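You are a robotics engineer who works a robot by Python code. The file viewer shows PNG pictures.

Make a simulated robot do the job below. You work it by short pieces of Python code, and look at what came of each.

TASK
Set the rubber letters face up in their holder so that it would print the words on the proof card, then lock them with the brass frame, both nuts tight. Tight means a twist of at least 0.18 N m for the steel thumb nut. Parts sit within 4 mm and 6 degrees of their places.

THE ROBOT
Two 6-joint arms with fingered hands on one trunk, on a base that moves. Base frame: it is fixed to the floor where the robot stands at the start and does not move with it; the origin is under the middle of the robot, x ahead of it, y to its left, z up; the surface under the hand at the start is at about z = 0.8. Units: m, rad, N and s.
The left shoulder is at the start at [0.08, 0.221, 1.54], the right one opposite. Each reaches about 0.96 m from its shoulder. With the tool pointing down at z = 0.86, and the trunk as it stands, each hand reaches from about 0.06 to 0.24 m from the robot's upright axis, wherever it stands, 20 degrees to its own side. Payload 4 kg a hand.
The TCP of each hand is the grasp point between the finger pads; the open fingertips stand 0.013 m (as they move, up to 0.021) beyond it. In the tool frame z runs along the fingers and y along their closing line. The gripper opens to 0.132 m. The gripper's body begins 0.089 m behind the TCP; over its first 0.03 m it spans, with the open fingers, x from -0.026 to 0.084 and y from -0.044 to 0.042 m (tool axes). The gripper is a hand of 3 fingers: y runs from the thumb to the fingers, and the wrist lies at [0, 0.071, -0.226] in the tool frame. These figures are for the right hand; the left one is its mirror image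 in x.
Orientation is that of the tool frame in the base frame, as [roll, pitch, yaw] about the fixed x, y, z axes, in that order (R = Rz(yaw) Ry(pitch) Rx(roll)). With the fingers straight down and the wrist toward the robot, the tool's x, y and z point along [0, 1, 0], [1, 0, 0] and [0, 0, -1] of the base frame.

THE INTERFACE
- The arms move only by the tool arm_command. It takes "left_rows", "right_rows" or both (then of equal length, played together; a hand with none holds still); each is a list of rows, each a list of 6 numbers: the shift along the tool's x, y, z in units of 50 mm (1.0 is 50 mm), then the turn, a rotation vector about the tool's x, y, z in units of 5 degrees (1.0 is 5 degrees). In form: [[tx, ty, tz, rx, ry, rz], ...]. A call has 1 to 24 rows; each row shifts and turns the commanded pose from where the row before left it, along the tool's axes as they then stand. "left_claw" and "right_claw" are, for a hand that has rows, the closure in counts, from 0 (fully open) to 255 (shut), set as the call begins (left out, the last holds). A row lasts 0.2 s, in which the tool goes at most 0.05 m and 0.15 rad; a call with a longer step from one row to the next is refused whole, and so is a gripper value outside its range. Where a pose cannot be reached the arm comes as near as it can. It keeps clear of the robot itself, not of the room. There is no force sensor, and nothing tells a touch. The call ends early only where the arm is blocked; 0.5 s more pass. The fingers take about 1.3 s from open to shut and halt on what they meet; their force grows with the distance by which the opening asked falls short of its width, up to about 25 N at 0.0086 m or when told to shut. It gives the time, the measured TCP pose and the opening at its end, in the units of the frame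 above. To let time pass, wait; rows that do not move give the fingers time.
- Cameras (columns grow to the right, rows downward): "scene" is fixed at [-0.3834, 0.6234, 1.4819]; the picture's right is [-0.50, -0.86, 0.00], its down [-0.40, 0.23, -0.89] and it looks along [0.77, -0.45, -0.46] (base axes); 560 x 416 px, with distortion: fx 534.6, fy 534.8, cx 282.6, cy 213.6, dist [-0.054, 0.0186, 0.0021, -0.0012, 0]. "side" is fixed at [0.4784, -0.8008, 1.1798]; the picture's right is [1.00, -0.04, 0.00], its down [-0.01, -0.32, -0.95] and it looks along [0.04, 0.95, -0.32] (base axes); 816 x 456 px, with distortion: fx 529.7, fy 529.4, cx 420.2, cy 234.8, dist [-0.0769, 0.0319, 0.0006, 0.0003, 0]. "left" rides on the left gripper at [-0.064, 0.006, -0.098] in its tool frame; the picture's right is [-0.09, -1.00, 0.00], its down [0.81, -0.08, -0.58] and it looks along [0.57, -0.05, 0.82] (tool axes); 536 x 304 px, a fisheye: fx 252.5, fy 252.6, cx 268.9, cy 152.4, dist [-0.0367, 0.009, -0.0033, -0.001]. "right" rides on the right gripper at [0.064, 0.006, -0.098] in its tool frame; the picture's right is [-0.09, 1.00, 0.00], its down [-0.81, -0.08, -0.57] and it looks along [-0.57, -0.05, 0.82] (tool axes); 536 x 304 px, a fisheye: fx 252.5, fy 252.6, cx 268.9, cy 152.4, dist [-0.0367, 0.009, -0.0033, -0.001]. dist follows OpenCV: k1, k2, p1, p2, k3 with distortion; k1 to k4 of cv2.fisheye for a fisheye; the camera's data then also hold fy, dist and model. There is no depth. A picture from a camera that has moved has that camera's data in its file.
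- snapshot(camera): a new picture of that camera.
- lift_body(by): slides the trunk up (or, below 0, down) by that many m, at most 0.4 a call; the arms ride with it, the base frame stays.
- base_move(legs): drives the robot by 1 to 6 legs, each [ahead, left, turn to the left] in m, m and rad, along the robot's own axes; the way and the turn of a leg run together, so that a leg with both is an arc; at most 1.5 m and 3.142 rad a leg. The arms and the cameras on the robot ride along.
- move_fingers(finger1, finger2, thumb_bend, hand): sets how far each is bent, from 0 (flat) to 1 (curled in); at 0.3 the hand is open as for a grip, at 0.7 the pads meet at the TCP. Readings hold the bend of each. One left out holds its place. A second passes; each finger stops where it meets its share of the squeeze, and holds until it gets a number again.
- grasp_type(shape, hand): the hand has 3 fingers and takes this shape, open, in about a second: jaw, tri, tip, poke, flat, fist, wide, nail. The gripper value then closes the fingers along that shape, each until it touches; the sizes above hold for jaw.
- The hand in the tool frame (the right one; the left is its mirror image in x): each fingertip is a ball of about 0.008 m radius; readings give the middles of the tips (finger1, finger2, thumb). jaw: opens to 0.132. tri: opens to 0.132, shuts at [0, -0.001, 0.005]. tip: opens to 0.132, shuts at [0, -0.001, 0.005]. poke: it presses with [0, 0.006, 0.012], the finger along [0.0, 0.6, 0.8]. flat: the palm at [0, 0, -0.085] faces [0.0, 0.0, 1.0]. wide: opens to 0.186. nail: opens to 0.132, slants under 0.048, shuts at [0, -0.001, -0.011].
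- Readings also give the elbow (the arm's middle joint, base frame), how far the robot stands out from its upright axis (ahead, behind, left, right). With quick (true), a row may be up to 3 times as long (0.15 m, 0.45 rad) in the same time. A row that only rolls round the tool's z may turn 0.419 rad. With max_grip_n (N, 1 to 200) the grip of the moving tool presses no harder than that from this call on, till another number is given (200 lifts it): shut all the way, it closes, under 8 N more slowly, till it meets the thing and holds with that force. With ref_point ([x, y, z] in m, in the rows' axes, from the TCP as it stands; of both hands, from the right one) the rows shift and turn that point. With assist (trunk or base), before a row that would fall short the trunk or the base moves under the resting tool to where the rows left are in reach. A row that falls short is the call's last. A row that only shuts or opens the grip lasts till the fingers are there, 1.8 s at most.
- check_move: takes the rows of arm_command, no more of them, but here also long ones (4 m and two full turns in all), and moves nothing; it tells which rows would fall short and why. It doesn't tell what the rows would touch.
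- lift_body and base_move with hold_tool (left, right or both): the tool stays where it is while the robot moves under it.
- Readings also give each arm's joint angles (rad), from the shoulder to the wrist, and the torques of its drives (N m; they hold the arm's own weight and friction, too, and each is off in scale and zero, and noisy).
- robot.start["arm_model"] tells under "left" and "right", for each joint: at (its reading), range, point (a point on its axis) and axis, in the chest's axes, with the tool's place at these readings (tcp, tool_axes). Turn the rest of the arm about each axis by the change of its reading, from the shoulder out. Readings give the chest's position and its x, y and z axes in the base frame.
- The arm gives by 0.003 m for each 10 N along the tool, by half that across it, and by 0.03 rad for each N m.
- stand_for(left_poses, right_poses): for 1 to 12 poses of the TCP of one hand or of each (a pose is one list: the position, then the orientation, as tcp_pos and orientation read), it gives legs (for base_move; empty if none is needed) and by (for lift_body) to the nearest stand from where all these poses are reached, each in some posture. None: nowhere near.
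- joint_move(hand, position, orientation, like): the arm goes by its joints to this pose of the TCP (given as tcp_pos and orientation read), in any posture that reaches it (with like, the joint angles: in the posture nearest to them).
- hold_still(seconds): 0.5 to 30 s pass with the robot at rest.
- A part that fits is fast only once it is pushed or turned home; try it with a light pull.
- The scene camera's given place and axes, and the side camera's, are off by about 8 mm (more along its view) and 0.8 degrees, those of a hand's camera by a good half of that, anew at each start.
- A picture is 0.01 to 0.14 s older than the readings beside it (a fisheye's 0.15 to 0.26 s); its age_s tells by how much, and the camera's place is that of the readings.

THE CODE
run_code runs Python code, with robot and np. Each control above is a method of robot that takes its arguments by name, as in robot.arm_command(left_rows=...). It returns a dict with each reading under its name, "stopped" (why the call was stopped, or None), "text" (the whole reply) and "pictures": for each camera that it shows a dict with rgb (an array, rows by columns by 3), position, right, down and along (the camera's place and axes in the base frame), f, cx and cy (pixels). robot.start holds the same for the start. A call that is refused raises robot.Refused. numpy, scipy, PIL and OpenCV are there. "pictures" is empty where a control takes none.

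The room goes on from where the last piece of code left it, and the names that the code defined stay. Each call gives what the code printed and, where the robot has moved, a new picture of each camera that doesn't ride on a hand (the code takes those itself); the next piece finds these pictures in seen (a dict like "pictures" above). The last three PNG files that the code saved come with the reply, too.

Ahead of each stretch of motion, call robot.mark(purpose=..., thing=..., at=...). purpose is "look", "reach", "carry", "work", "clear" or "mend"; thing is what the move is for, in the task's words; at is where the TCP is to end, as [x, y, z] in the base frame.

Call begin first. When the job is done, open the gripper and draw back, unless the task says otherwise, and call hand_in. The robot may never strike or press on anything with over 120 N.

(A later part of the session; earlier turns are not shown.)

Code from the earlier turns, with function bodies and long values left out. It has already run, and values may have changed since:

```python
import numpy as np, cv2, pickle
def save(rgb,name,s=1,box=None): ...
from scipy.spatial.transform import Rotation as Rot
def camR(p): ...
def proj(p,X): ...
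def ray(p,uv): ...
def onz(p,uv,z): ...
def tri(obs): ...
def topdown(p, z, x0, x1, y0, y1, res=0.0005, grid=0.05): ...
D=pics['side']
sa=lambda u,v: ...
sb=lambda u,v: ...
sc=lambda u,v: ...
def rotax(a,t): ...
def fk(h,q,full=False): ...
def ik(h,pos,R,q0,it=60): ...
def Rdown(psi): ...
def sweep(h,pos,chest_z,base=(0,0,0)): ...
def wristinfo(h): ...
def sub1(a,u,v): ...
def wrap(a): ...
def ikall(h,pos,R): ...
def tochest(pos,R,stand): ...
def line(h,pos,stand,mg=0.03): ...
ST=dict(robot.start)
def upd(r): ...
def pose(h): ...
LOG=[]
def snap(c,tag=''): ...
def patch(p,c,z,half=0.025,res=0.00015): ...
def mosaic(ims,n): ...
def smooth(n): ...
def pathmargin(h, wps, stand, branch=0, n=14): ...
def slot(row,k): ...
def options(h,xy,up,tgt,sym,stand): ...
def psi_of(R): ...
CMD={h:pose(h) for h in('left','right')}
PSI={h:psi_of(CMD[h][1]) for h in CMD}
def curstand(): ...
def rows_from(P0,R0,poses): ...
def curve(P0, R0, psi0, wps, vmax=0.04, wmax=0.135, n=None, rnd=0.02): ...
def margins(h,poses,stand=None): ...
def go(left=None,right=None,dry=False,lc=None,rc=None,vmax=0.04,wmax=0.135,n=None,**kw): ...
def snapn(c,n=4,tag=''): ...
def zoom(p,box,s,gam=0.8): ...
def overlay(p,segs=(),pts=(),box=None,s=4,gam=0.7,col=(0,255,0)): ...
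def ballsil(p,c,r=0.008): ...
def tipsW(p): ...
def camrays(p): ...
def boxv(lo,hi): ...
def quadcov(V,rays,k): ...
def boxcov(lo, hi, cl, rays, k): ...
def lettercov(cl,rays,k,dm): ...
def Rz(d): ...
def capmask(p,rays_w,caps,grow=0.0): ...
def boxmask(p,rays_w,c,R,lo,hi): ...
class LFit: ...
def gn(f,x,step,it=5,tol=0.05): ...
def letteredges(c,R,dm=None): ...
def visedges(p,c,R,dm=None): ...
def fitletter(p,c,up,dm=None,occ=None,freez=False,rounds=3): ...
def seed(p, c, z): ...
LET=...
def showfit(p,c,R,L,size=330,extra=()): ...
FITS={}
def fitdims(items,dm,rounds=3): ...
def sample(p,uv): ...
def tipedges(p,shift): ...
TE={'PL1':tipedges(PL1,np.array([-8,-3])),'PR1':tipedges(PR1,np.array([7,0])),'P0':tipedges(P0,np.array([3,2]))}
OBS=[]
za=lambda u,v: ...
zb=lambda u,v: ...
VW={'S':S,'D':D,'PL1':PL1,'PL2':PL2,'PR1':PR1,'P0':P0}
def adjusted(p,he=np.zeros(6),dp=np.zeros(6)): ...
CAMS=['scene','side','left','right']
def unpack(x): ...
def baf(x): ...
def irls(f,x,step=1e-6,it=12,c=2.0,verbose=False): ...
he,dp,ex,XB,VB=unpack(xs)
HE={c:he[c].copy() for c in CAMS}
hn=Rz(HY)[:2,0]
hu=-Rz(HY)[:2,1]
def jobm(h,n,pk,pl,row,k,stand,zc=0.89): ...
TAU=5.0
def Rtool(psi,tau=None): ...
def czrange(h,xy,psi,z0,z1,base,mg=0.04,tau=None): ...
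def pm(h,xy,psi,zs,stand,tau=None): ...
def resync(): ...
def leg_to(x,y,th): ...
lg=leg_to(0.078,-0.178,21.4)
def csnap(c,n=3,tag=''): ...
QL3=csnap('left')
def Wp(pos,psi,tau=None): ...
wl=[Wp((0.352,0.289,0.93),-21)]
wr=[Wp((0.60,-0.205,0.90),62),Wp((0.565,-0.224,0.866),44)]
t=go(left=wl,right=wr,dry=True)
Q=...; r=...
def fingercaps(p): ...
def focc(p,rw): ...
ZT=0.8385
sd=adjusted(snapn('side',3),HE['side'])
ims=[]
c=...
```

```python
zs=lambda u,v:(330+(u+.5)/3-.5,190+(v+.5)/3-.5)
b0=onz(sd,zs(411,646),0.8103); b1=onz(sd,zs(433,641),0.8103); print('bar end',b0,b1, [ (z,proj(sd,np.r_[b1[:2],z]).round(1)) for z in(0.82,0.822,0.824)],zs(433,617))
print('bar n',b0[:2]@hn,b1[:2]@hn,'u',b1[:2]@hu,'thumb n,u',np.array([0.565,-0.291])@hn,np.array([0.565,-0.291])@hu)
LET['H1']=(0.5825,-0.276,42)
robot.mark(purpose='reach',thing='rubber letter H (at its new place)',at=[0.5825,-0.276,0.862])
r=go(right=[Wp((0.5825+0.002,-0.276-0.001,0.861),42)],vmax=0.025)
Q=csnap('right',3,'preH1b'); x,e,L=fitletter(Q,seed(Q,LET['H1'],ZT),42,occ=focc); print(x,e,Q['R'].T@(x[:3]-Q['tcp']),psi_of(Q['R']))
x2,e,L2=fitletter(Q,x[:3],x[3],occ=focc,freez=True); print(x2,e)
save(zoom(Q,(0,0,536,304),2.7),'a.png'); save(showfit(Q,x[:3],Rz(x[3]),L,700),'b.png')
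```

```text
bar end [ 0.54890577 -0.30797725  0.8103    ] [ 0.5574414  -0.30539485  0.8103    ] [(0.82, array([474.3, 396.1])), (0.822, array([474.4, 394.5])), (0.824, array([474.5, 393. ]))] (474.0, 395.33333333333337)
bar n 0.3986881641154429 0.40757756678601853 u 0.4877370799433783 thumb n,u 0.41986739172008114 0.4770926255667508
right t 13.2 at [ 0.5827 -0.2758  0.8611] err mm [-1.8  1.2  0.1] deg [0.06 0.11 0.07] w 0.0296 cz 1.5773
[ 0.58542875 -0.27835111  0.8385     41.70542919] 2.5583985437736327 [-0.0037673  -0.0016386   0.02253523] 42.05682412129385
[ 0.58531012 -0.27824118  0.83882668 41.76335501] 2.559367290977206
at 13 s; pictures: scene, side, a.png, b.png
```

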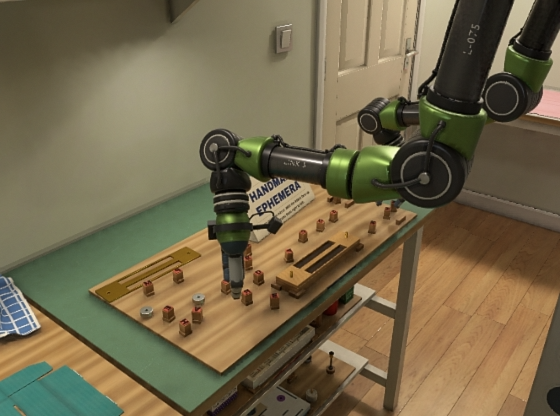

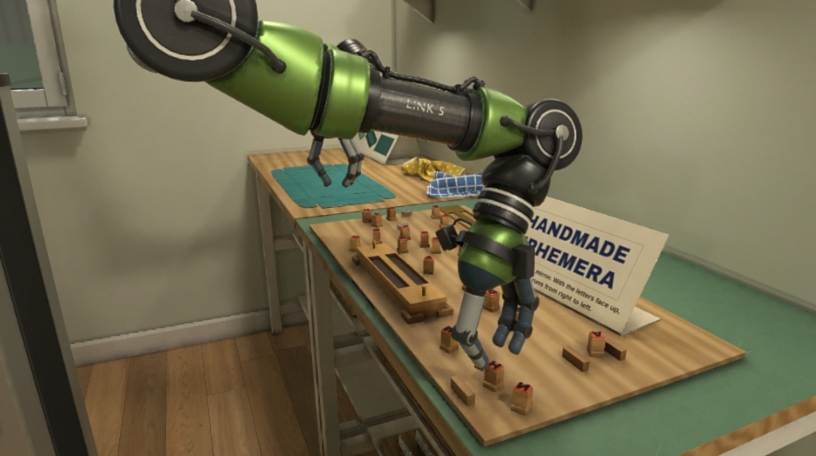

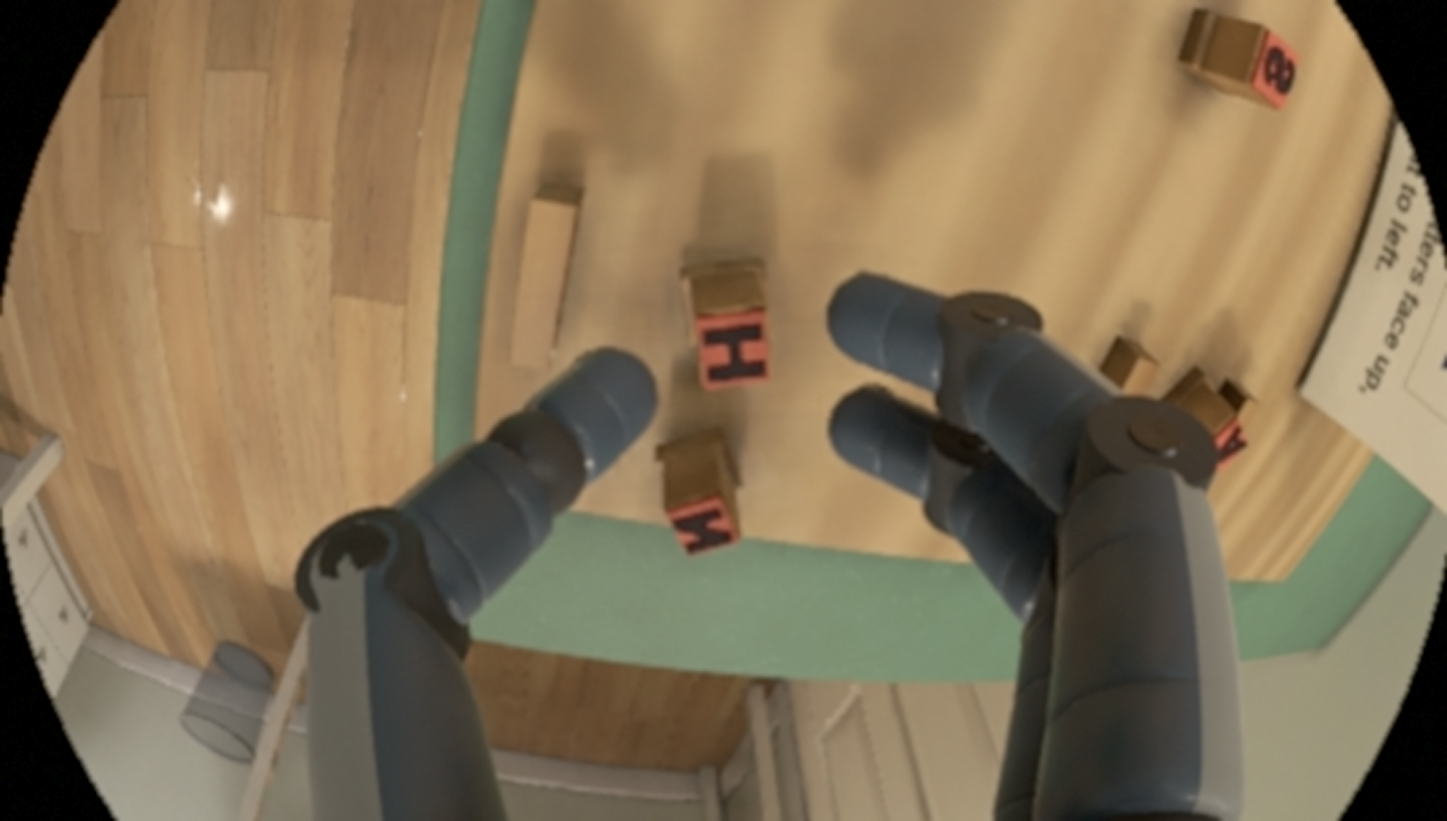

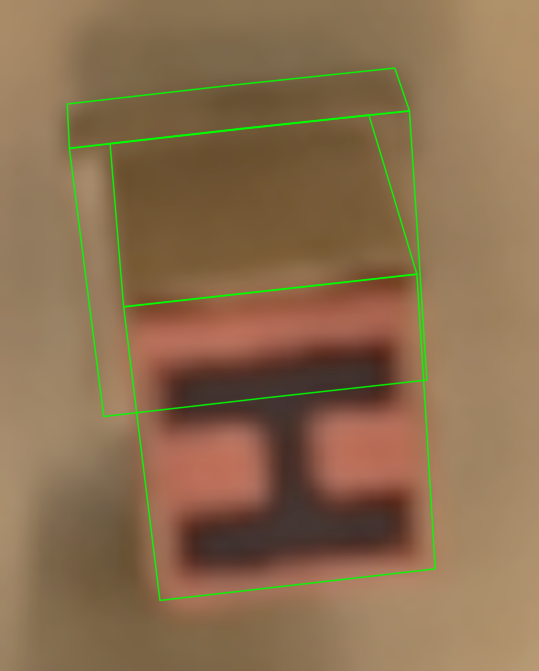

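```python
for n,u in[('N',55),('S',21)]:
    x,e,L=fitletter(Q,seed(Q,LET[n],ZT),u,occ=focc); print(n,x.round(4),FITS['Q',n].round(4))
sd2=adjusted(snapn('side',3),HE['side'])
for p in(sd,sd2):
    for n,c,u in[('H',(0.584,-0.277),42),('N',LET['N'],55)]:
        print(n,fitletter(p,np.r_[c[:2],ZT],u)[0].round(4))
Q2=csnap('right'); print(fitletter(Q2,seed(Q2,LET['H1'],ZT),42,occ=focc)[0])
```

```text
N [ 0.6091 -0.3219  0.8385 54.3197] [ 0.6054 -0.319   0.8385 54.1019]
S [ 0.6431 -0.1403  0.8385 21.9025] [ 0.6399 -0.1383  0.8385 21.7732]
H [ 0.5838 -0.2745  0.8385 44.127 ]
N [ 0.6074 -0.3184  0.8385 55.2783]
H [ 0.5839 -0.2748  0.8385 43.7496]
N [ 0.6073 -0.3184  0.8385 54.9308]
[ 0.58542571 -0.27833986  0.8385     41.69551746]
at 13 s; pictures: none, as the robot has not moved
```

```python
for p in LOG:
    if 'tcp' in p: print(p['i'],p['cam'],p['tag'],p['tcp'],(p['R'].T@(p['position']-p['tcp'])*1000).round(1),(p['R'].T@camR(p).T).T[[0,2]].ravel().round(4),p['q'],p['age_s'])
print(r['text'])
```

```text
0 right start [ 0.6516 -0.0674  1.021 ] [ 64.2   5.2 -97. ] [-0.0941  0.9956 -0.0017 -0.572  -0.0527  0.8185] [-0.232  0.983  0.     0.356  0.166 -2.018  0.251] 0.216
1 right tip [ 0.6512 -0.0675  1.0214] [ 64.3   5.2 -96.9] [-0.0941  0.9956 -0.0023 -0.5729 -0.0523  0.8179] [-0.232  0.981  0.     0.361  0.164 -2.021  0.251] 0.216
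3 left  [0.3999 0.3017 0.9303] [-65.4   7.8 -97.8] [-0.0931 -0.9957 -0.0002  0.5719 -0.0536  0.8186] [ 0.038 -0.105  0.     1.77  -0.684 -1.861 -1.358] 0.183
4 right  [ 0.5588 -0.1918  0.9403] [ 65.    6.1 -97. ] [-0.0913  0.9958 -0.0007 -0.5732 -0.052   0.8178] [-0.19   0.356  0.     1.225 -0.625 -1.911 -1.141] 0.209
5 left  [0.3999 0.3017 0.9303] [-65.4   7.8 -97.8] [-0.0931 -0.9957 -0.0002  0.5719 -0.0536  0.8186] [ 0.038 -0.105  0.     1.77  -0.684 -1.861 -1.358] 0.183
6 right  [ 0.5588 -0.1918  0.9403] [ 65.    6.1 -97. ] [-0.0913  0.9958 -0.0007 -0.5732 -0.052   0.8178] [-0.19   0.356  0.     1.225 -0.625 -1.911 -1.141] 0.209
7 left  [0.4593 0.2084 0.9158] [-63.    6.3 -97.4] [-0.0921 -0.9957 -0.0013  0.572  -0.054   0.8185] [-0.194  0.079  0.     1.525 -0.625 -1.953 -1.124] 0.177
10 left  [0.4593 0.2084 0.9158] [-62.5   6.3 -97.4] [-0.0919 -0.9958 -0.      0.5717 -0.0528  0.8188] [-0.194  0.079  0.     1.525 -0.625 -1.953 -1.124] 0.183
11 left  [0.4303 0.1816 0.9543] [-65.7   7.8 -97. ] [-0.0933 -0.9956 -0.0012  0.5709 -0.0545  0.8192] [-0.192  0.079  0.     1.529 -0.623 -1.955 -1.127] 0.153
12 right  [ 0.6669 -0.1564  0.9766] [ 64.8   7.1 -97.6] [-0.0921  0.9958 -0.0007 -0.5719 -0.0523  0.8186] [-0.188  0.353  0.     1.232 -0.625 -1.913 -1.143] 0.213
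13 right preH1 [ 0.5621 -0.2232  0.8667] [ 65.1   6.5 -97.3] [-0.0938  0.9956 -0.0001 -0.5731 -0.0539  0.8177] [-0.059  0.105  0.     1.251 -0.208 -1.932 -0.353] 0.226
16 right preH1b [ 0.5827 -0.2758  0.8611] [ 64.8   6.8 -98.5] [-0.0909  0.9959  0.0019 -0.5738 -0.054   0.8172] [ 0.086  0.113  0.     1.227 -0.265 -1.892 -0.463] 0.21
18 right  [ 0.5827 -0.2758  0.8611] [ 64.8   6.8 -98.5] [-0.0909  0.9959  0.0019 -0.5738 -0.054   0.8172] [ 0.086  0.113  0.     1.227 -0.265 -1.892 -0.463] 0.21
time_s: 13.2
left_tcp_pos: [0.3494, 0.2891, 0.93]
left_orientation: [3.053, 0.002, 1.201]
left_grip_width: 0.0305
left_shape: jaw
left_bend: [0.61, 0.61, 0.61]
left_fingertips: [[-0.0126, 0.0231, 0.0048], [0.0119, 0.0229, 0.0039], [0.0001, -0.0248, 0.0041]]
left_joint angles: [0.213, 0.028, 0.0, 1.534, -0.515, -1.897, -1.042]
left_joint torques: [1.4, 10.13, 0.05, 7.98, -0.51, -0.47, -0.39]
left_elbow: [0.1107, 0.0797, 1.2015]
right_tcp_pos: [0.5827, -0.2758, 0.8611]
right_orientation: [3.055, -0.002, 2.305]
right_grip_width: 0.0296
right_shape: tip
right_bend: [0.61, 0.61, 0.61]
right_fingertips: [[0.0119, 0.0232, 0.0055], [-0.012, 0.0235, 0.0051], [-0.0005, -0.0233, 0.0035]]
right_joint angles: [0.086, 0.113, 0.0, 1.227, -0.265, -1.892, -0.463]
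right_joint torques: [-0.18, 9.26, -1.99, 6.2, -0.44, -0.67, -0.04]
right_elbow: [0.3087, -0.3344, 1.21]
right joints allow a turn about the tool's z of: [3.491, -2.443]
trunk travel left (down, up): [-0.829, 0.011]
robot x, y, heading: [0.0771, -0.1824, 0.371]
stands out: [0.54, 0.29, 0.392, 0.316]
chest position: [0.0798, -0.1771, 1.5773]
chest axes: [[0.9312, 0.3644, -0.002], [-0.3644, 0.9312, 0.0], [0.0018, 0.0007, 1.0]]
at 13 s; pictures: none, as the robot has not moved
```

```python
def orth(M):
    u,s,vt=np.linalg.svd(M); return u@vt
NOMC={'right':(np.array([0.064,0.006,-0.098]),orth(np.array([[-0.0925,0.9957,0],[-0.8148,-0.0757,-0.5748],[-0.5723,-0.0532,0.8183]]))),
      'left':(np.array([-0.064,0.006,-0.098]),orth(np.array([[-0.0925,-0.9957,0],[0.8148,-0.0757,-0.5748],[0.5723,-0.0532,0.8183]])))}
print(np.linalg.det(NOMC['right'][1]),np.linalg.det(NOMC['left'][1]))
def nomtips(h,w):
    s=1 if h=='right' else -1
    return np.array([[0.012*s,w/2+0.008,0.0052],[-0.012*s,w/2+0.008,0.0052],[0,-w/2-0.009,0.0042]])
def attool(p,P,R,he=None):
    q=dict(p); he=HE[p['cam']] if he is None else he; t,Rc=NOMC[p['cam']]
    q['tcp']=np.array(P); q['R']=R; q['position']=P+R@(t+he[:3])
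    q['right'],q['down'],q['along']=Rc@(R@Rot.from_rotvec(he[3:]).as_matrix()).T
    return q
def adjusted2(p,he,dp):
    if 'tcp' not in p: return adjusted(p,he)
    return attool(p,p['tcp']+dp[:3],Rot.from_rotvec(dp[3:]).as_matrix()@p['R'],he)
VW.update(QL3=LOG[11],QR3=LOG[12],Q13=LOG[13],Q16=LOG[16])
for v,w in dict(PL1=0.132,P0=0.132,PR1=0.0408,PL2=0.036,QL3=0.036,QR3=0.0408,Q13=0.030,Q16=0.030).items():
    VW[v]['tips']=nomtips(VW[v]['cam'],w)
OBS=[o for o in OBS if o[0] not in('QL3','QR3','Q13','Q16')]
LET['H1b']=(0.584,-0.276,43); XB['H1b']=np.array([0.584,-0.276,ZT])
for v,ls in dict(QL3=['E1','R','F','A1','O','P'],Q13=['H1b','M1','S','N'],Q16=['H1b','S','N']).items():
    q=adjusted2(VW[v],HE[VW[v]['cam']],np.zeros(6))
    for n in ls:
        x,e,L=fitletter(q,seed(q,LET[n],ZT),LET[n][2],occ=focc); OBS.append((v,n,proj(q,x[:3]),0.25)); print(v,n,x.round(4),round(e,1))
for v in('QL3','Q13'):
    q=adjusted2(VW[v],HE[VW[v]['cam']],np.zeros(6)); TE[v]=tipedges(q,np.zeros(2))
TE['PL1'][1]=TE['PL1'][1][:0]
TE['PL1'][0]=tipedges(adjusted2(VW['PL1'],HE['left'],np.zeros(6)),np.zeros(2))[0][8:]
def runBA(it=8):
    global XB,VB,ex
    names=sorted({o[1] for o in OBS}); HV=[v for v in VW if 'tcp' in VW[v]]; lets=[n for n in names if n in LET or n in('X1','X2')]; m=24+6*len(HV)
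    ob={v:[a for a in OBS if a[0]==v] for v in VW}
    def unpack(x):
        he=dict(zip(CAMS,x[:24].reshape(4,6))); dp=dict(zip(HV,x[24:m].reshape(-1,6))); ex=x[m:m+5]; X=dict(zip(names,x[m+5:].reshape(-1,3)))
        return he,dp,ex,X,{v:adjusted2(p,he[p['cam']],dp.get(v)) for v,p in VW.items()}
    def f(x):
        he,dp,ex,X,V=unpack(x); r=[]
        for v,o in ob.items():
            if o: r.append(((proj(V[v],np.array([X[a[1]] for a in o]))-np.array([a[2] for a in o]))/np.array([[a[3]] for a in o])).ravel())
        for c in CAMS: r.append(he[c]/(np.r_[[.008]*3,[.012]*3] if c in('scene','side') else np.r_[[.004]*3,[.007]*3]))
        for v in HV: r.append(dp[v]/np.r_[.0012,.0012,.0007,[.002]*3])
        r.append([(X[n][2]-ex[0])/0.0001 for n in lets]); r.append([(X[n][2]-ex[1])/0.0002 for n in names if n[:2]=='c_']); r.append([(X[n][2]-ex[2])/0.0001 for n in names if n[0]=='h'])
        for v,E in TE.items():
            for i,(c,e) in enumerate(zip(tipsW(V[v]),E)):
                if len(e)>1: r.append((np.linalg.norm(np.cross(ray(V[v],e),c-V[v]['position']),axis=1)-ex[3+(i==2)])/0.001)
        return np.concatenate(r)
    x0=np.r_[np.concatenate([HE[c] for c in CAMS]),np.zeros(6*len(HV)),ex,np.concatenate([XB[n] for n in names])]
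    xs,r,Cv=irls(f,x0,it=it); he,dp,ex,XB,VB=unpack(xs); sd=np.sqrt(np.diag(Cv)); print(ex,np.sqrt(np.mean(r**2)))
    for i,c in enumerate(CAMS): HE[c]=he[c].copy(); print(c,(he[c][:3]*1000).round(1),np.degrees(he[c][3:]).round(2),(sd[6*i:6*i+3]*1000).round(1),np.degrees(sd[6*i+3:6*i+6]).round(2))
    for v in HV: print(v,(dp[v][:3]*1000).round(1),np.degrees(dp[v][3:]).round(2))
runBA(6)
ims=[]
for v,bx,s in(('Q13',(120,80,480,200),4),('QL3',(120,80,480,200),4),('PL1',(40,70,480,190),3.3)):
    q=VB[v]; ims.append(overlay(q,[ballsil(q,c,ex[3+(i==2)]) for i,c in enumerate(tipsW(q))],[q['position']+ray(q,u)*0.1 for e in TE[v] for u in e],bx,s,0.5))
save(mosaic(ims,1),'a.png')
```

```text
1.0000000000000002 1.0000000000000002
QL3 E1 [  0.3934   0.1852   0.8385 158.1694] 3.2
QL3 R [0.434  0.2279 0.8385 5.5372] 3.0
QL3 F [ 0.4916  0.2476  0.8385 23.2667] 3.3
QL3 A1 [  0.5317   0.0683   0.8385 -99.1616] 3.3
QL3 O [ 0.594  -0.0104  0.8385 21.4914] 3.7
QL3 P [ 0.5813  0.3242  0.8385 13.9063] 4.1
Q13 H1b [ 0.5822 -0.2767  0.8385 39.5668] 2.7
Q13 M1 [   0.5384   -0.1916    0.8385 -140.0797] 2.4
Q13 S [ 0.6405 -0.1391  0.8385 21.9554] 2.8
Q13 N [ 0.6062 -0.3205  0.8385 54.3128] 2.8
Q16 H1b [ 0.5851 -0.279   0.8385 41.5808] 2.6
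Q16 S [ 0.6431 -0.1414  0.8385 21.6798] 3.0
Q16 N [ 0.6085 -0.3222  0.8385 54.0001] 2.7
[0.83726891 0.80896086 0.83742933 0.00774441 0.00878884] 0.5596237101981346
scene [-6.5  3.5  5.1] [-0.36  0.02 -0.1 ] [3.7 2.9 4.1] [0.13 0.18 0.14]
side [-2.5  2.6 -3.1] [-0.42 -0.03 -0.11] [2.  2.4 2.2] [0.11 0.13 0.12]
left [ 0.7 -3.1  0.8] [ 0.21  0.01 -0.09] [0.4 0.4 0.4] [0.12 0.15 0.13]
right [ 0.9 -1.6  2. ] [0.6  0.01 0.09] [0.3 0.4 0.4] [0.13 0.15 0.13]
PL1 [ 0.2 -1.2  0.3] [-0.   -0.03  0.  ]
PL2 [0.2 0.7 0. ] [-0.02  0.01  0.03]
PR1 [-0.1 -0.1 -0.4] [-0.06  0.03 -0.01]
P0 [ 1.3 -0.7 -0.3] [ 0.02 -0.02 -0.05]
QL3 [-1.6  0.6 -0.2] [ 0.01  0.05 -0.03]
QR3 [-0. -0.  0.] [ 0. -0.  0.]
Q13 [ 1.4 -0.8  0. ] [0.01 0.01 0.02]
Q16 [-1.6  1.4  0.5] [-0.02 -0.01  0.05]
at 13 s; pictures: a.png
```

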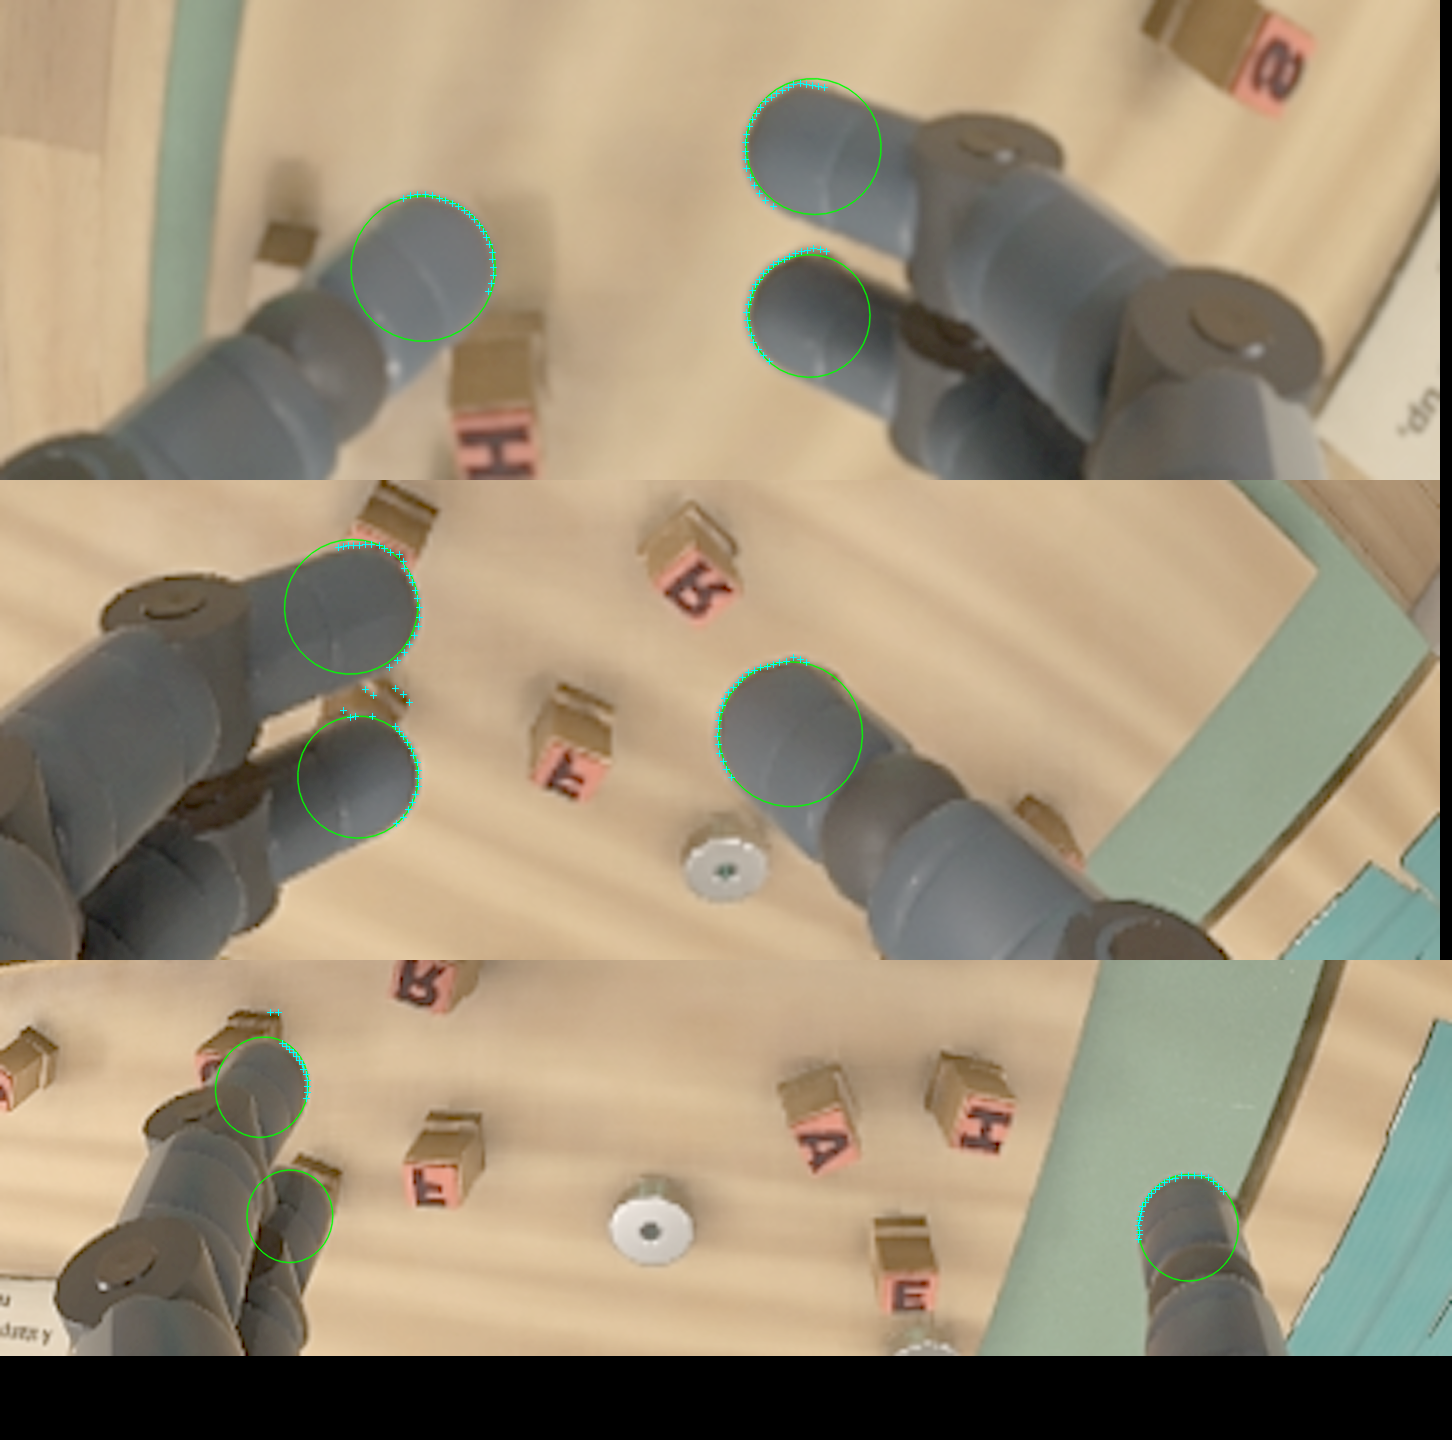

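```python
ZT=0.8373; ZB=0.8092; ZH=0.8375
for n in XB:
    if n in LET: LET[n]=(XB[n][0],XB[n][1],LET[n][2])
LET['H1']=LET['H1b']
def view(h,n=3,tag='',w=None):
    p=snapn(h,n,tag); P,R=pose(h); P=P.copy()
    P[2]=0.5*(P[2]+CMD[h][0][2]); R=Rot.from_rotvec(0.5*Rot.from_matrix(CMD[h][1]@R.T).as_rotvec()).as_matrix()@R
    q=attool(p,P,R); q['cmd']=(CMD[h][0].copy(),PSI[h]); q['tips']=nomtips(h,ST[h+'_grip_width'] if w is None else w); p['view']=q; return q
GP=np.array([0,0.0005,0.0047])
def near(a,ref,m=360): return ref+(a-ref+m/2)%m-m/2
def graspdelta(q,x,depth=0.0047,tau=None):
    psi=near(x[3],psi_of(q['R']),180); want=np.r_[x[:2],ZT-depth]-Rtool(psi,tau)@GP
    return want-q['tcp'],psi-psi_of(q['R'])
def rel(h,d,dpsi=0,tau=None): return Wp(CMD[h][0]+np.array(d),PSI[h]+dpsi,tau)
q=view('right',tag='preH'); x,e,L=fitletter(q,seed(q,LET['H1'],ZT),42,occ=focc)
d,dp_=graspdelta(q,x); print(x,d*1000,dp_)
robot.mark(purpose='reach',thing='rubber letter H',at=(CMD['right'][0]+d).round(4).tolist())
go(right=[rel('right',d*[1,1,0.45],dp_),rel('right',d,dp_)],vmax=0.012)
q=view('right',tag='atH'); x,e,L=fitletter(q,seed(q,x,ZT),42,occ=focc)
d,dp_=graspdelta(q,x); print(x,'left over (tool)',q['R'].T@d*1000,dp_)
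print(fitletter(q,x[:3],x[3],occ=focc,freez=True)[0])
for n,u in[('N',55),('S',21)]: print(n,fitletter(q,seed(q,LET[n],ZT),u,occ=focc)[0])
save(zoom(q,(0,0,536,304),2.7),'a.png'); save(showfit(q,x[:3],Rz(x[3]),L,700),'b.png')
s=snap('side'); save(zoom(s,(430,300,570,430),7),'c.png')
```

```text
[ 0.58494815 -0.27809975  0.8373     41.61670963] [  1.56952484  -2.90261651 -23.81146279] -0.41169312034806893
right t 14.3 at [ 0.5843 -0.2785  0.8379] err mm [-1.8  1.4  0.7] deg [-0.18  0.2   0.13] w 0.0296 cz 1.5773
[ 0.58230838 -0.27429718  0.8373     41.85225632] left over (tool) [4.46076537 0.37027506 0.33835432] 0.19659762891537724
[ 0.58314632 -0.27513145  0.8350241  41.99233051]
N [ 0.60488603 -0.31615239  0.8373     52.93277937]
S [ 0.63816535 -0.1404507   0.8373     21.76166464]
at 14 s; pictures: scene, side, a.png, b.png, c.png
```

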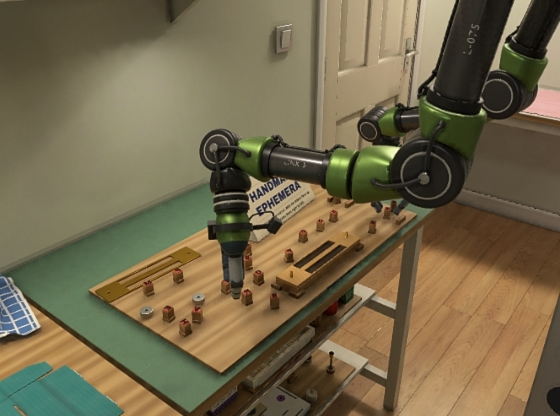

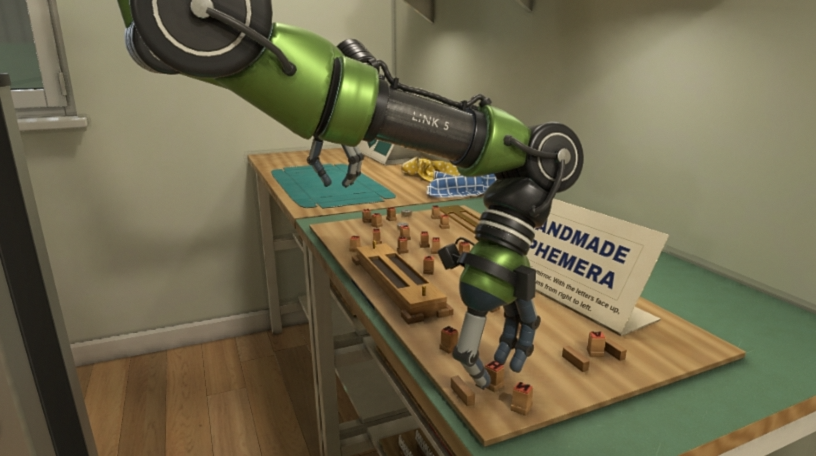

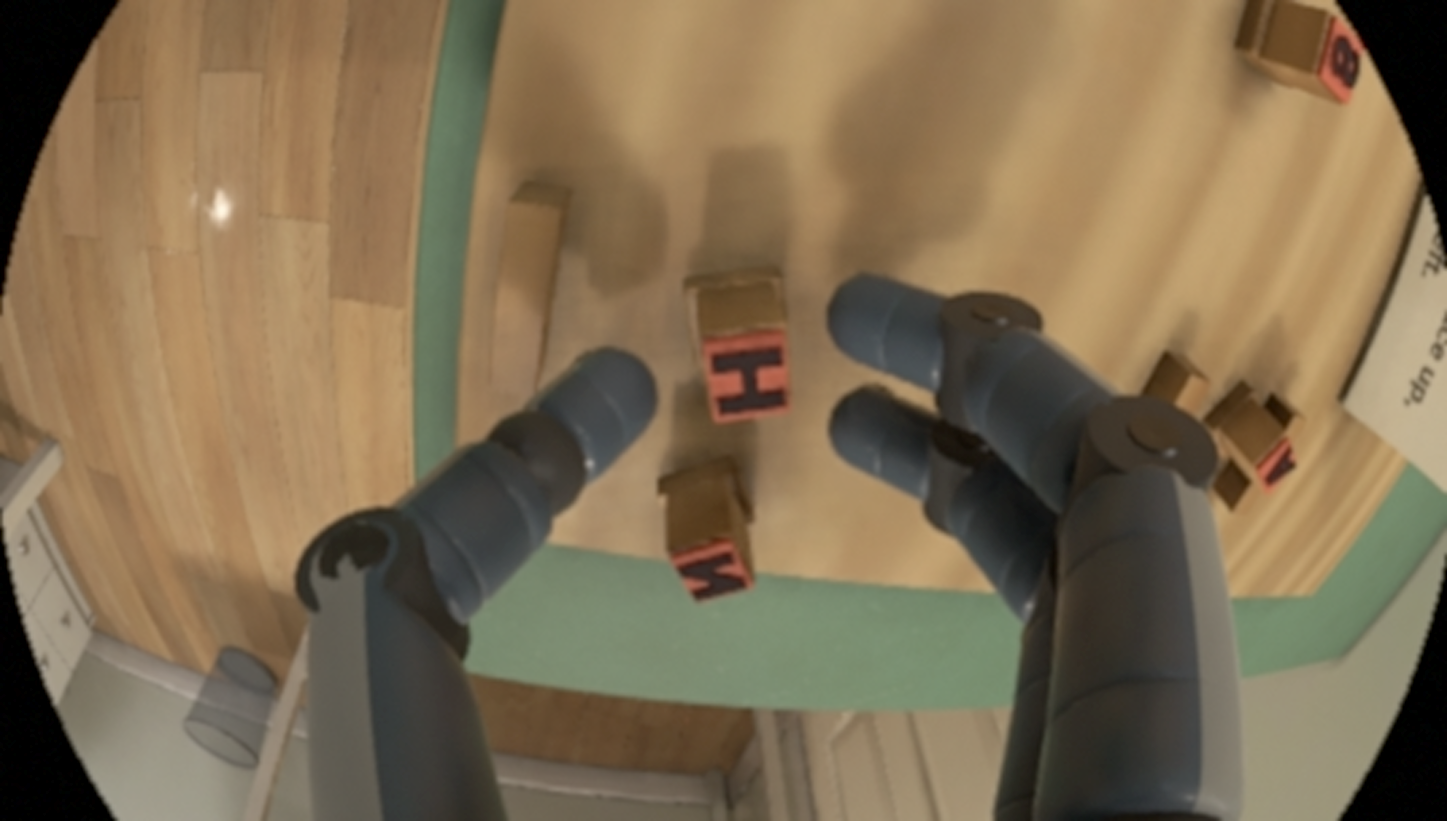

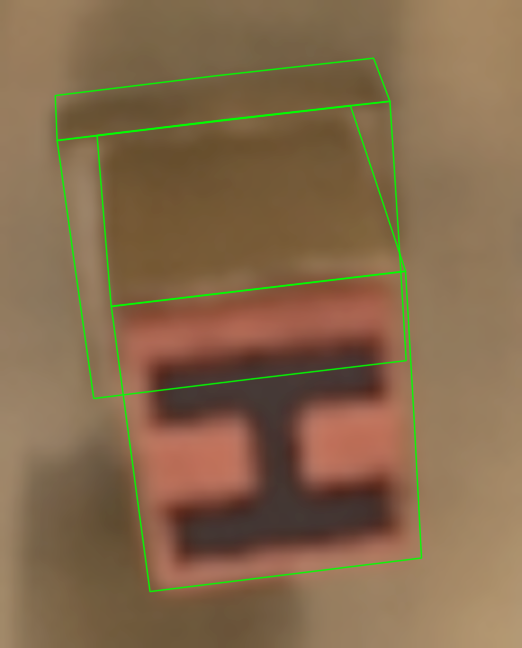

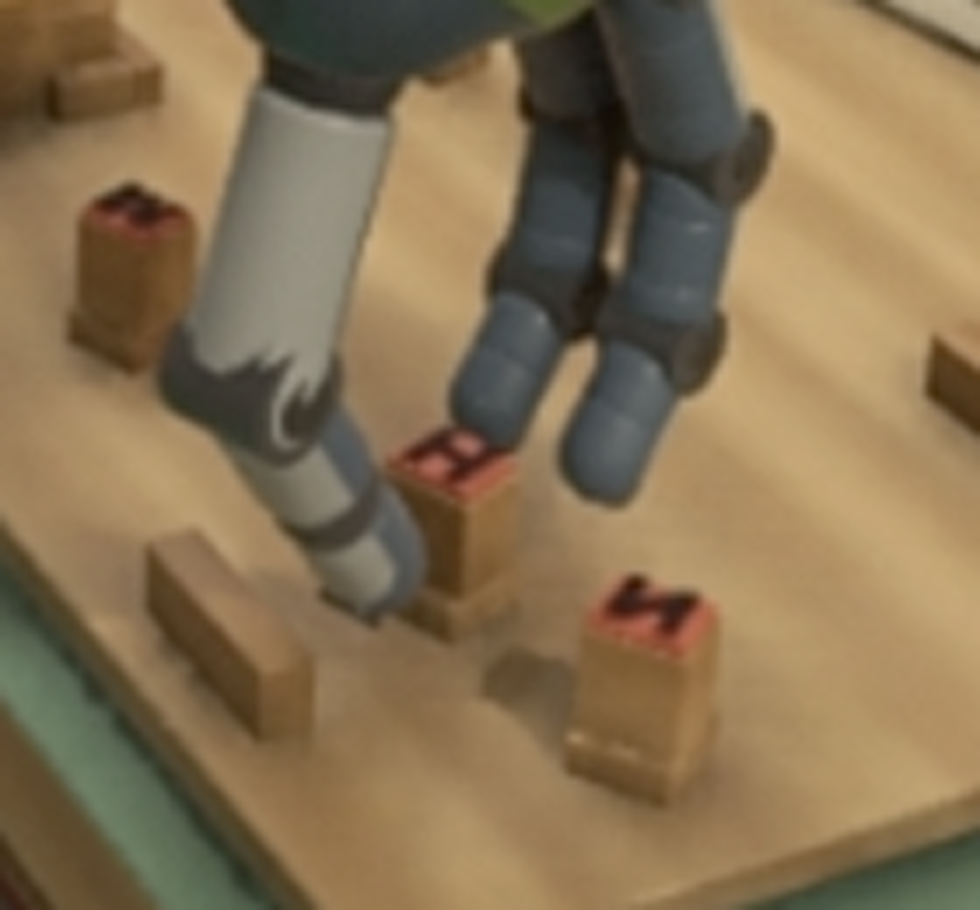

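```python
Qat=q
sA=adjusted(LOG[17],HE['side']); sB=adjusted(snapn('side',3),HE['side']); print(LOG[17]['cam'])
q16=attool(LOG[16],LOG[16]['tcp'],LOG[16]['R'])
def track(a,b,uv,guess,half=12):
    A=cv2.cvtColor(a['rgb'],cv2.COLOR_RGB2GRAY).astype(np.float32); B=cv2.cvtColor(b['rgb'],cv2.COLOR_RGB2GRAY).astype(np.float32)
    u,v=np.round(uv).astype(int); T=A[v-half:v+half,u-half:u+half]
    M=np.array([[1,0,u-half+guess[0]],[0,1,v-half+guess[1]]],np.float32)
    cc,M=cv2.findTransformECC(T,B,M,cv2.MOTION_TRANSLATION,(3,100,1e-5),None,1)
    return M[:,2]-np.array([u-half,v-half]),cc
for loc in([0,-0.036,-0.03],[0,0.04,-0.03],[0,-0.02,-0.1],[0,0,-0.125],[0,0.071,-0.226]):
    Xa=q16['tcp']+q16['R']@loc; Xb=Qat['tcp']+Qat['R']@loc; g=proj(sB,Xb)-proj(sA,Xa)
    print(loc,'pred',g.round(2),'seen',track(sA,sB,proj(sA,Xa),g,10))
print(LOG[16]['q'],Qat['q']); print(ST['right_joint torques'],ST['chest position'])
for q_,P_ in((LOG[16]['q'],LOG[16]['tcp']),(Qat['q'],Qat['tcp']),(LOG[13]['q'],LOG[13]['tcp'])):
    P,R=fk('right',q_); print(Rz(np.degrees(0.371))@P+[0.08,-0.179,1.577],P_)
```

```text
side
[0, -0.036, -0.03] pred [ 0.83 20.11] seen (array([ 1.44866943, 20.08071899]), 0.9215615145115853)
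[0, 0.04, -0.03] pred [ 0.74 19.09] seen (array([ 1.08270264, 18.82513428]), 0.8824449340259204)
[0, -0.02, -0.1] pred [ 0.82 21.44] seen (array([ 1.2520752 , 21.73654175]), 0.9985664365622082)
[0, 0, -0.125] pred [ 0.8  21.65] seen (array([ 0.88973999, 22.01513672]), 0.9959714332423552)
[0, 0.071, -0.226] pred [ 0.79 22.39] seen (array([ 1.43731689, 21.81442261]), 0.9736730629201948)
[ 0.086  0.113  0.     1.227 -0.265 -1.892 -0.463] [ 0.094  0.145  0.     1.115 -0.26  -1.817 -0.44 ]
[0.14, 9.6, -1.85, 6.13, -0.41, -0.67, -0.05] [0.0798, -0.177, 1.5773]
[ 0.58324681 -0.27817979  0.86343819] [ 0.5827 -0.2758  0.8611]
[ 0.58502622 -0.28099232  0.84076032] [ 0.5843     -0.2785      0.83754427]
[ 0.56353323 -0.22591884  0.86814703] [ 0.5621 -0.2232  0.8667]
at 14 s; pictures: none, as the robot has not moved
```

```python
qA=LOG[19]['view'] if 'view' in LOG[19] else None; print([(p['i'],p['tag']) for p in LOG[16:]])
qA=[p for p in LOG if p['tag']=='preH'][0]['view']; qB=Qat
def warp_track(qa,qb,X,n,half=9):
    # patch on the plane (X,n) seen in qa; returns where it is in qb
    u0=proj(qb,X); g=np.stack(np.meshgrid(np.arange(-half,half+1),np.arange(-half,half+1)),-1)+u0
    v=ray(qb,g); t=((X-qb['position'])@n)/(v@n); T=sample(qa,proj(qa,(qb['position']+v*t[:,None]).reshape(g.shape[:2]+(3,))))
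    T=T-T.mean((0,1)); best=np.zeros(2)
    def cost(d):
        I=sample(qb,g+d); I=I-I.mean((0,1)); return (I/np.linalg.norm(I)-T/np.linalg.norm(T)).ravel()
    cs=[(np.sum(cost(np.array([a,b]))**2),a,b) for a in range(-12,13,2) for b in range(-12,13,2)]; best=np.array(min(cs)[1:],float)
    d,r,J=gn(cost,best,[0.1,0.1],10); return u0+d,d,r@r,J.T@J
zup=np.array([0,0,1.]); pts=[]
for uv,z in[((735,352),ZT+.001),((700,522),ZT+.001),((1276,72),ZT+.001),((1122,350),0.821),((555,198),0.821),((1282,578),ZB),((1320,648),0.8),((330,295),0),((270,218),0),((105,232),0),((405,303),0),((235,720),0),((765,690),0),((50,450),0.0),((1302,392),0.8145),((1375,455),ZB),((1360,335),0.825),((475,640),0.8)]:
    X=onz(qA,zb(*uv),z)
    if not np.isfinite(X).all() or np.linalg.norm(X[:2])>20: continue
    u,d,c,Hs=warp_track(qA,qB,X,zup,8); print(uv,X.round(3),d.round(2),round(c,3)); pts.append((X,u,c,Hs))
pts=[p for p in pts if p[2]<0.12]
def f(x):
    q=attool(qB,qB['tcp']+x[:3],Rot.from_rotvec(x[3:]).as_matrix()@qB['R'])
    return np.concatenate([(proj(q,X)-u)@np.linalg.cholesky(Hs/np.linalg.eigvalsh(Hs).max()+1e-3*np.eye(2))/0.3 for X,u,c,Hs in pts])
x_,r_,C_=irls(f,np.zeros(6)); print(x_[:3]*1000,np.degrees(x_[3:]),np.sqrt(np.diag(C_))[:3]*1000,r_.round(1))
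```

```text
[(16, 'preH1b'), (17, ''), (18, ''), (19, 'preH'), (20, 'atH'), (21, ''), (22, '')]
(735, 352) [ 0.585 -0.278  0.838] [ 0.25 -8.99] 0.012
(700, 522) [ 0.606 -0.32   0.838] [ 0.56 -7.28] 0.041
(1276, 72) [ 0.642 -0.142  0.838] [-2.52 -6.19] 0.148
(1122, 350) [ 0.68  -0.222  0.821] [-1.6  -6.23] 0.089
(555, 198) [ 0.539 -0.276  0.821] [ 1.4  -7.56] 0.107
(1282, 578) [ 0.933 -0.223  0.809] [ 0.89 -3.33] 0.002
(1320, 648) [ 1.179 -0.225  0.8  ] [ 1.22 -2.44] 0.003
(330, 295) [ 0.299 -0.895 -0.   ] [ 0.61 -0.82] 0.016
(270, 218) [ 0.141 -0.823 -0.   ] [ 0.64 -0.71] 0.039
(105, 232) [-0.241 -1.04   0.   ] [ 0.7  -0.46] 0.054
(405, 303) [ 0.428 -0.835 -0.   ] [-10.29 -12.58] 0.402
(235, 720) [ 0.304 -2.806  0.   ] [0.51 0.17] 0.049
(765, 690) [ 1.603 -1.375  0.   ] [2.48 9.83] 0.23
(50, 450) [-0.424 -1.803  0.   ] [ 0.65 -0.5 ] 0.007
(1302, 392) [ 0.784 -0.172  0.814] [ 0.14 -4.92] 0.019
(1375, 455) [ 0.907 -0.138  0.809] [ 1.1  -4.36] 0.002
(1360, 335) [ 0.773 -0.14   0.825] [-3.79  0.56] 0.197
(475, 640) [ 0.593 -0.454  0.8  ] [ 1.74 -2.82] 0.191
[ 1.43639857 -2.64316459  3.00574377] [-0.0551771   0.01947792 -0.19811598] [0.14039009 0.13829111 0.22365757] [ 0.2 -0.2 -0.  -0.1  3.4 -0.5 -0.5 -0.2 -0.4 -0.1 -0.6  0.2  0.2  0.3 -0.   0.3 -0.2  0.5  1.4 -0.9  0.5  0.8 -0.3  0.2 -2.8  1.7]
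at 14 s; pictures: none, as the robot has not moved
```

```python
r=upd(robot.hold_still(seconds=0.5)); print(ST['time_s'],ST['right_tcp_pos'],ST['right_fingertips'])
q=view('right',tag='atH2',w=0.030); x,e,L=fitletter(q,seed(q,LET['H1'],ZT),42,occ=focc)
d,dp_=graspdelta(q,x); print(x,'left over (tool)',q['R'].T@d*1000,dp_)
print(fitletter(q,x[:3],x[3],occ=focc,freez=True)[0])
for n,u in[('N',55),('S',21)]: print(n,fitletter(q,seed(q,LET[n],ZT),u,occ=focc)[0],LET[n])
save(zoom(q,(0,0,536,304),2.7),'a.png'); save(showfit(q,x[:3],Rz(x[3]),L,700),'b.png')
QL4=view('left',tag='park',w=0.0305); save(zoom(QL4,(0,0,536,304),2.7),'c.png')
```

```text
14.8 [0.5843, -0.2785, 0.8379] [[0.0119, 0.0232, 0.0055], [-0.012, 0.0235, 0.0051], [-0.0005, -0.0233, 0.0035]]
[ 0.58288954 -0.27513403  0.8373     41.86011053] left over (tool) [3.44911778 0.24871622 0.32800688] 0.20445183891879282
[ 0.58309381 -0.27533651  0.83676795 41.82708082]
N [ 0.60610564 -0.31803148  0.8373     53.61320077] (np.float64(0.6072273828321708), np.float64(-0.32048251779774894), 57)
S [ 0.63951809 -0.13905032  0.8373     22.02709178] (np.float64(0.6411176754558466), np.float64(-0.13932746108770774), 25)
at 15 s; pictures: scene, side, a.png, b.png, c.png
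```

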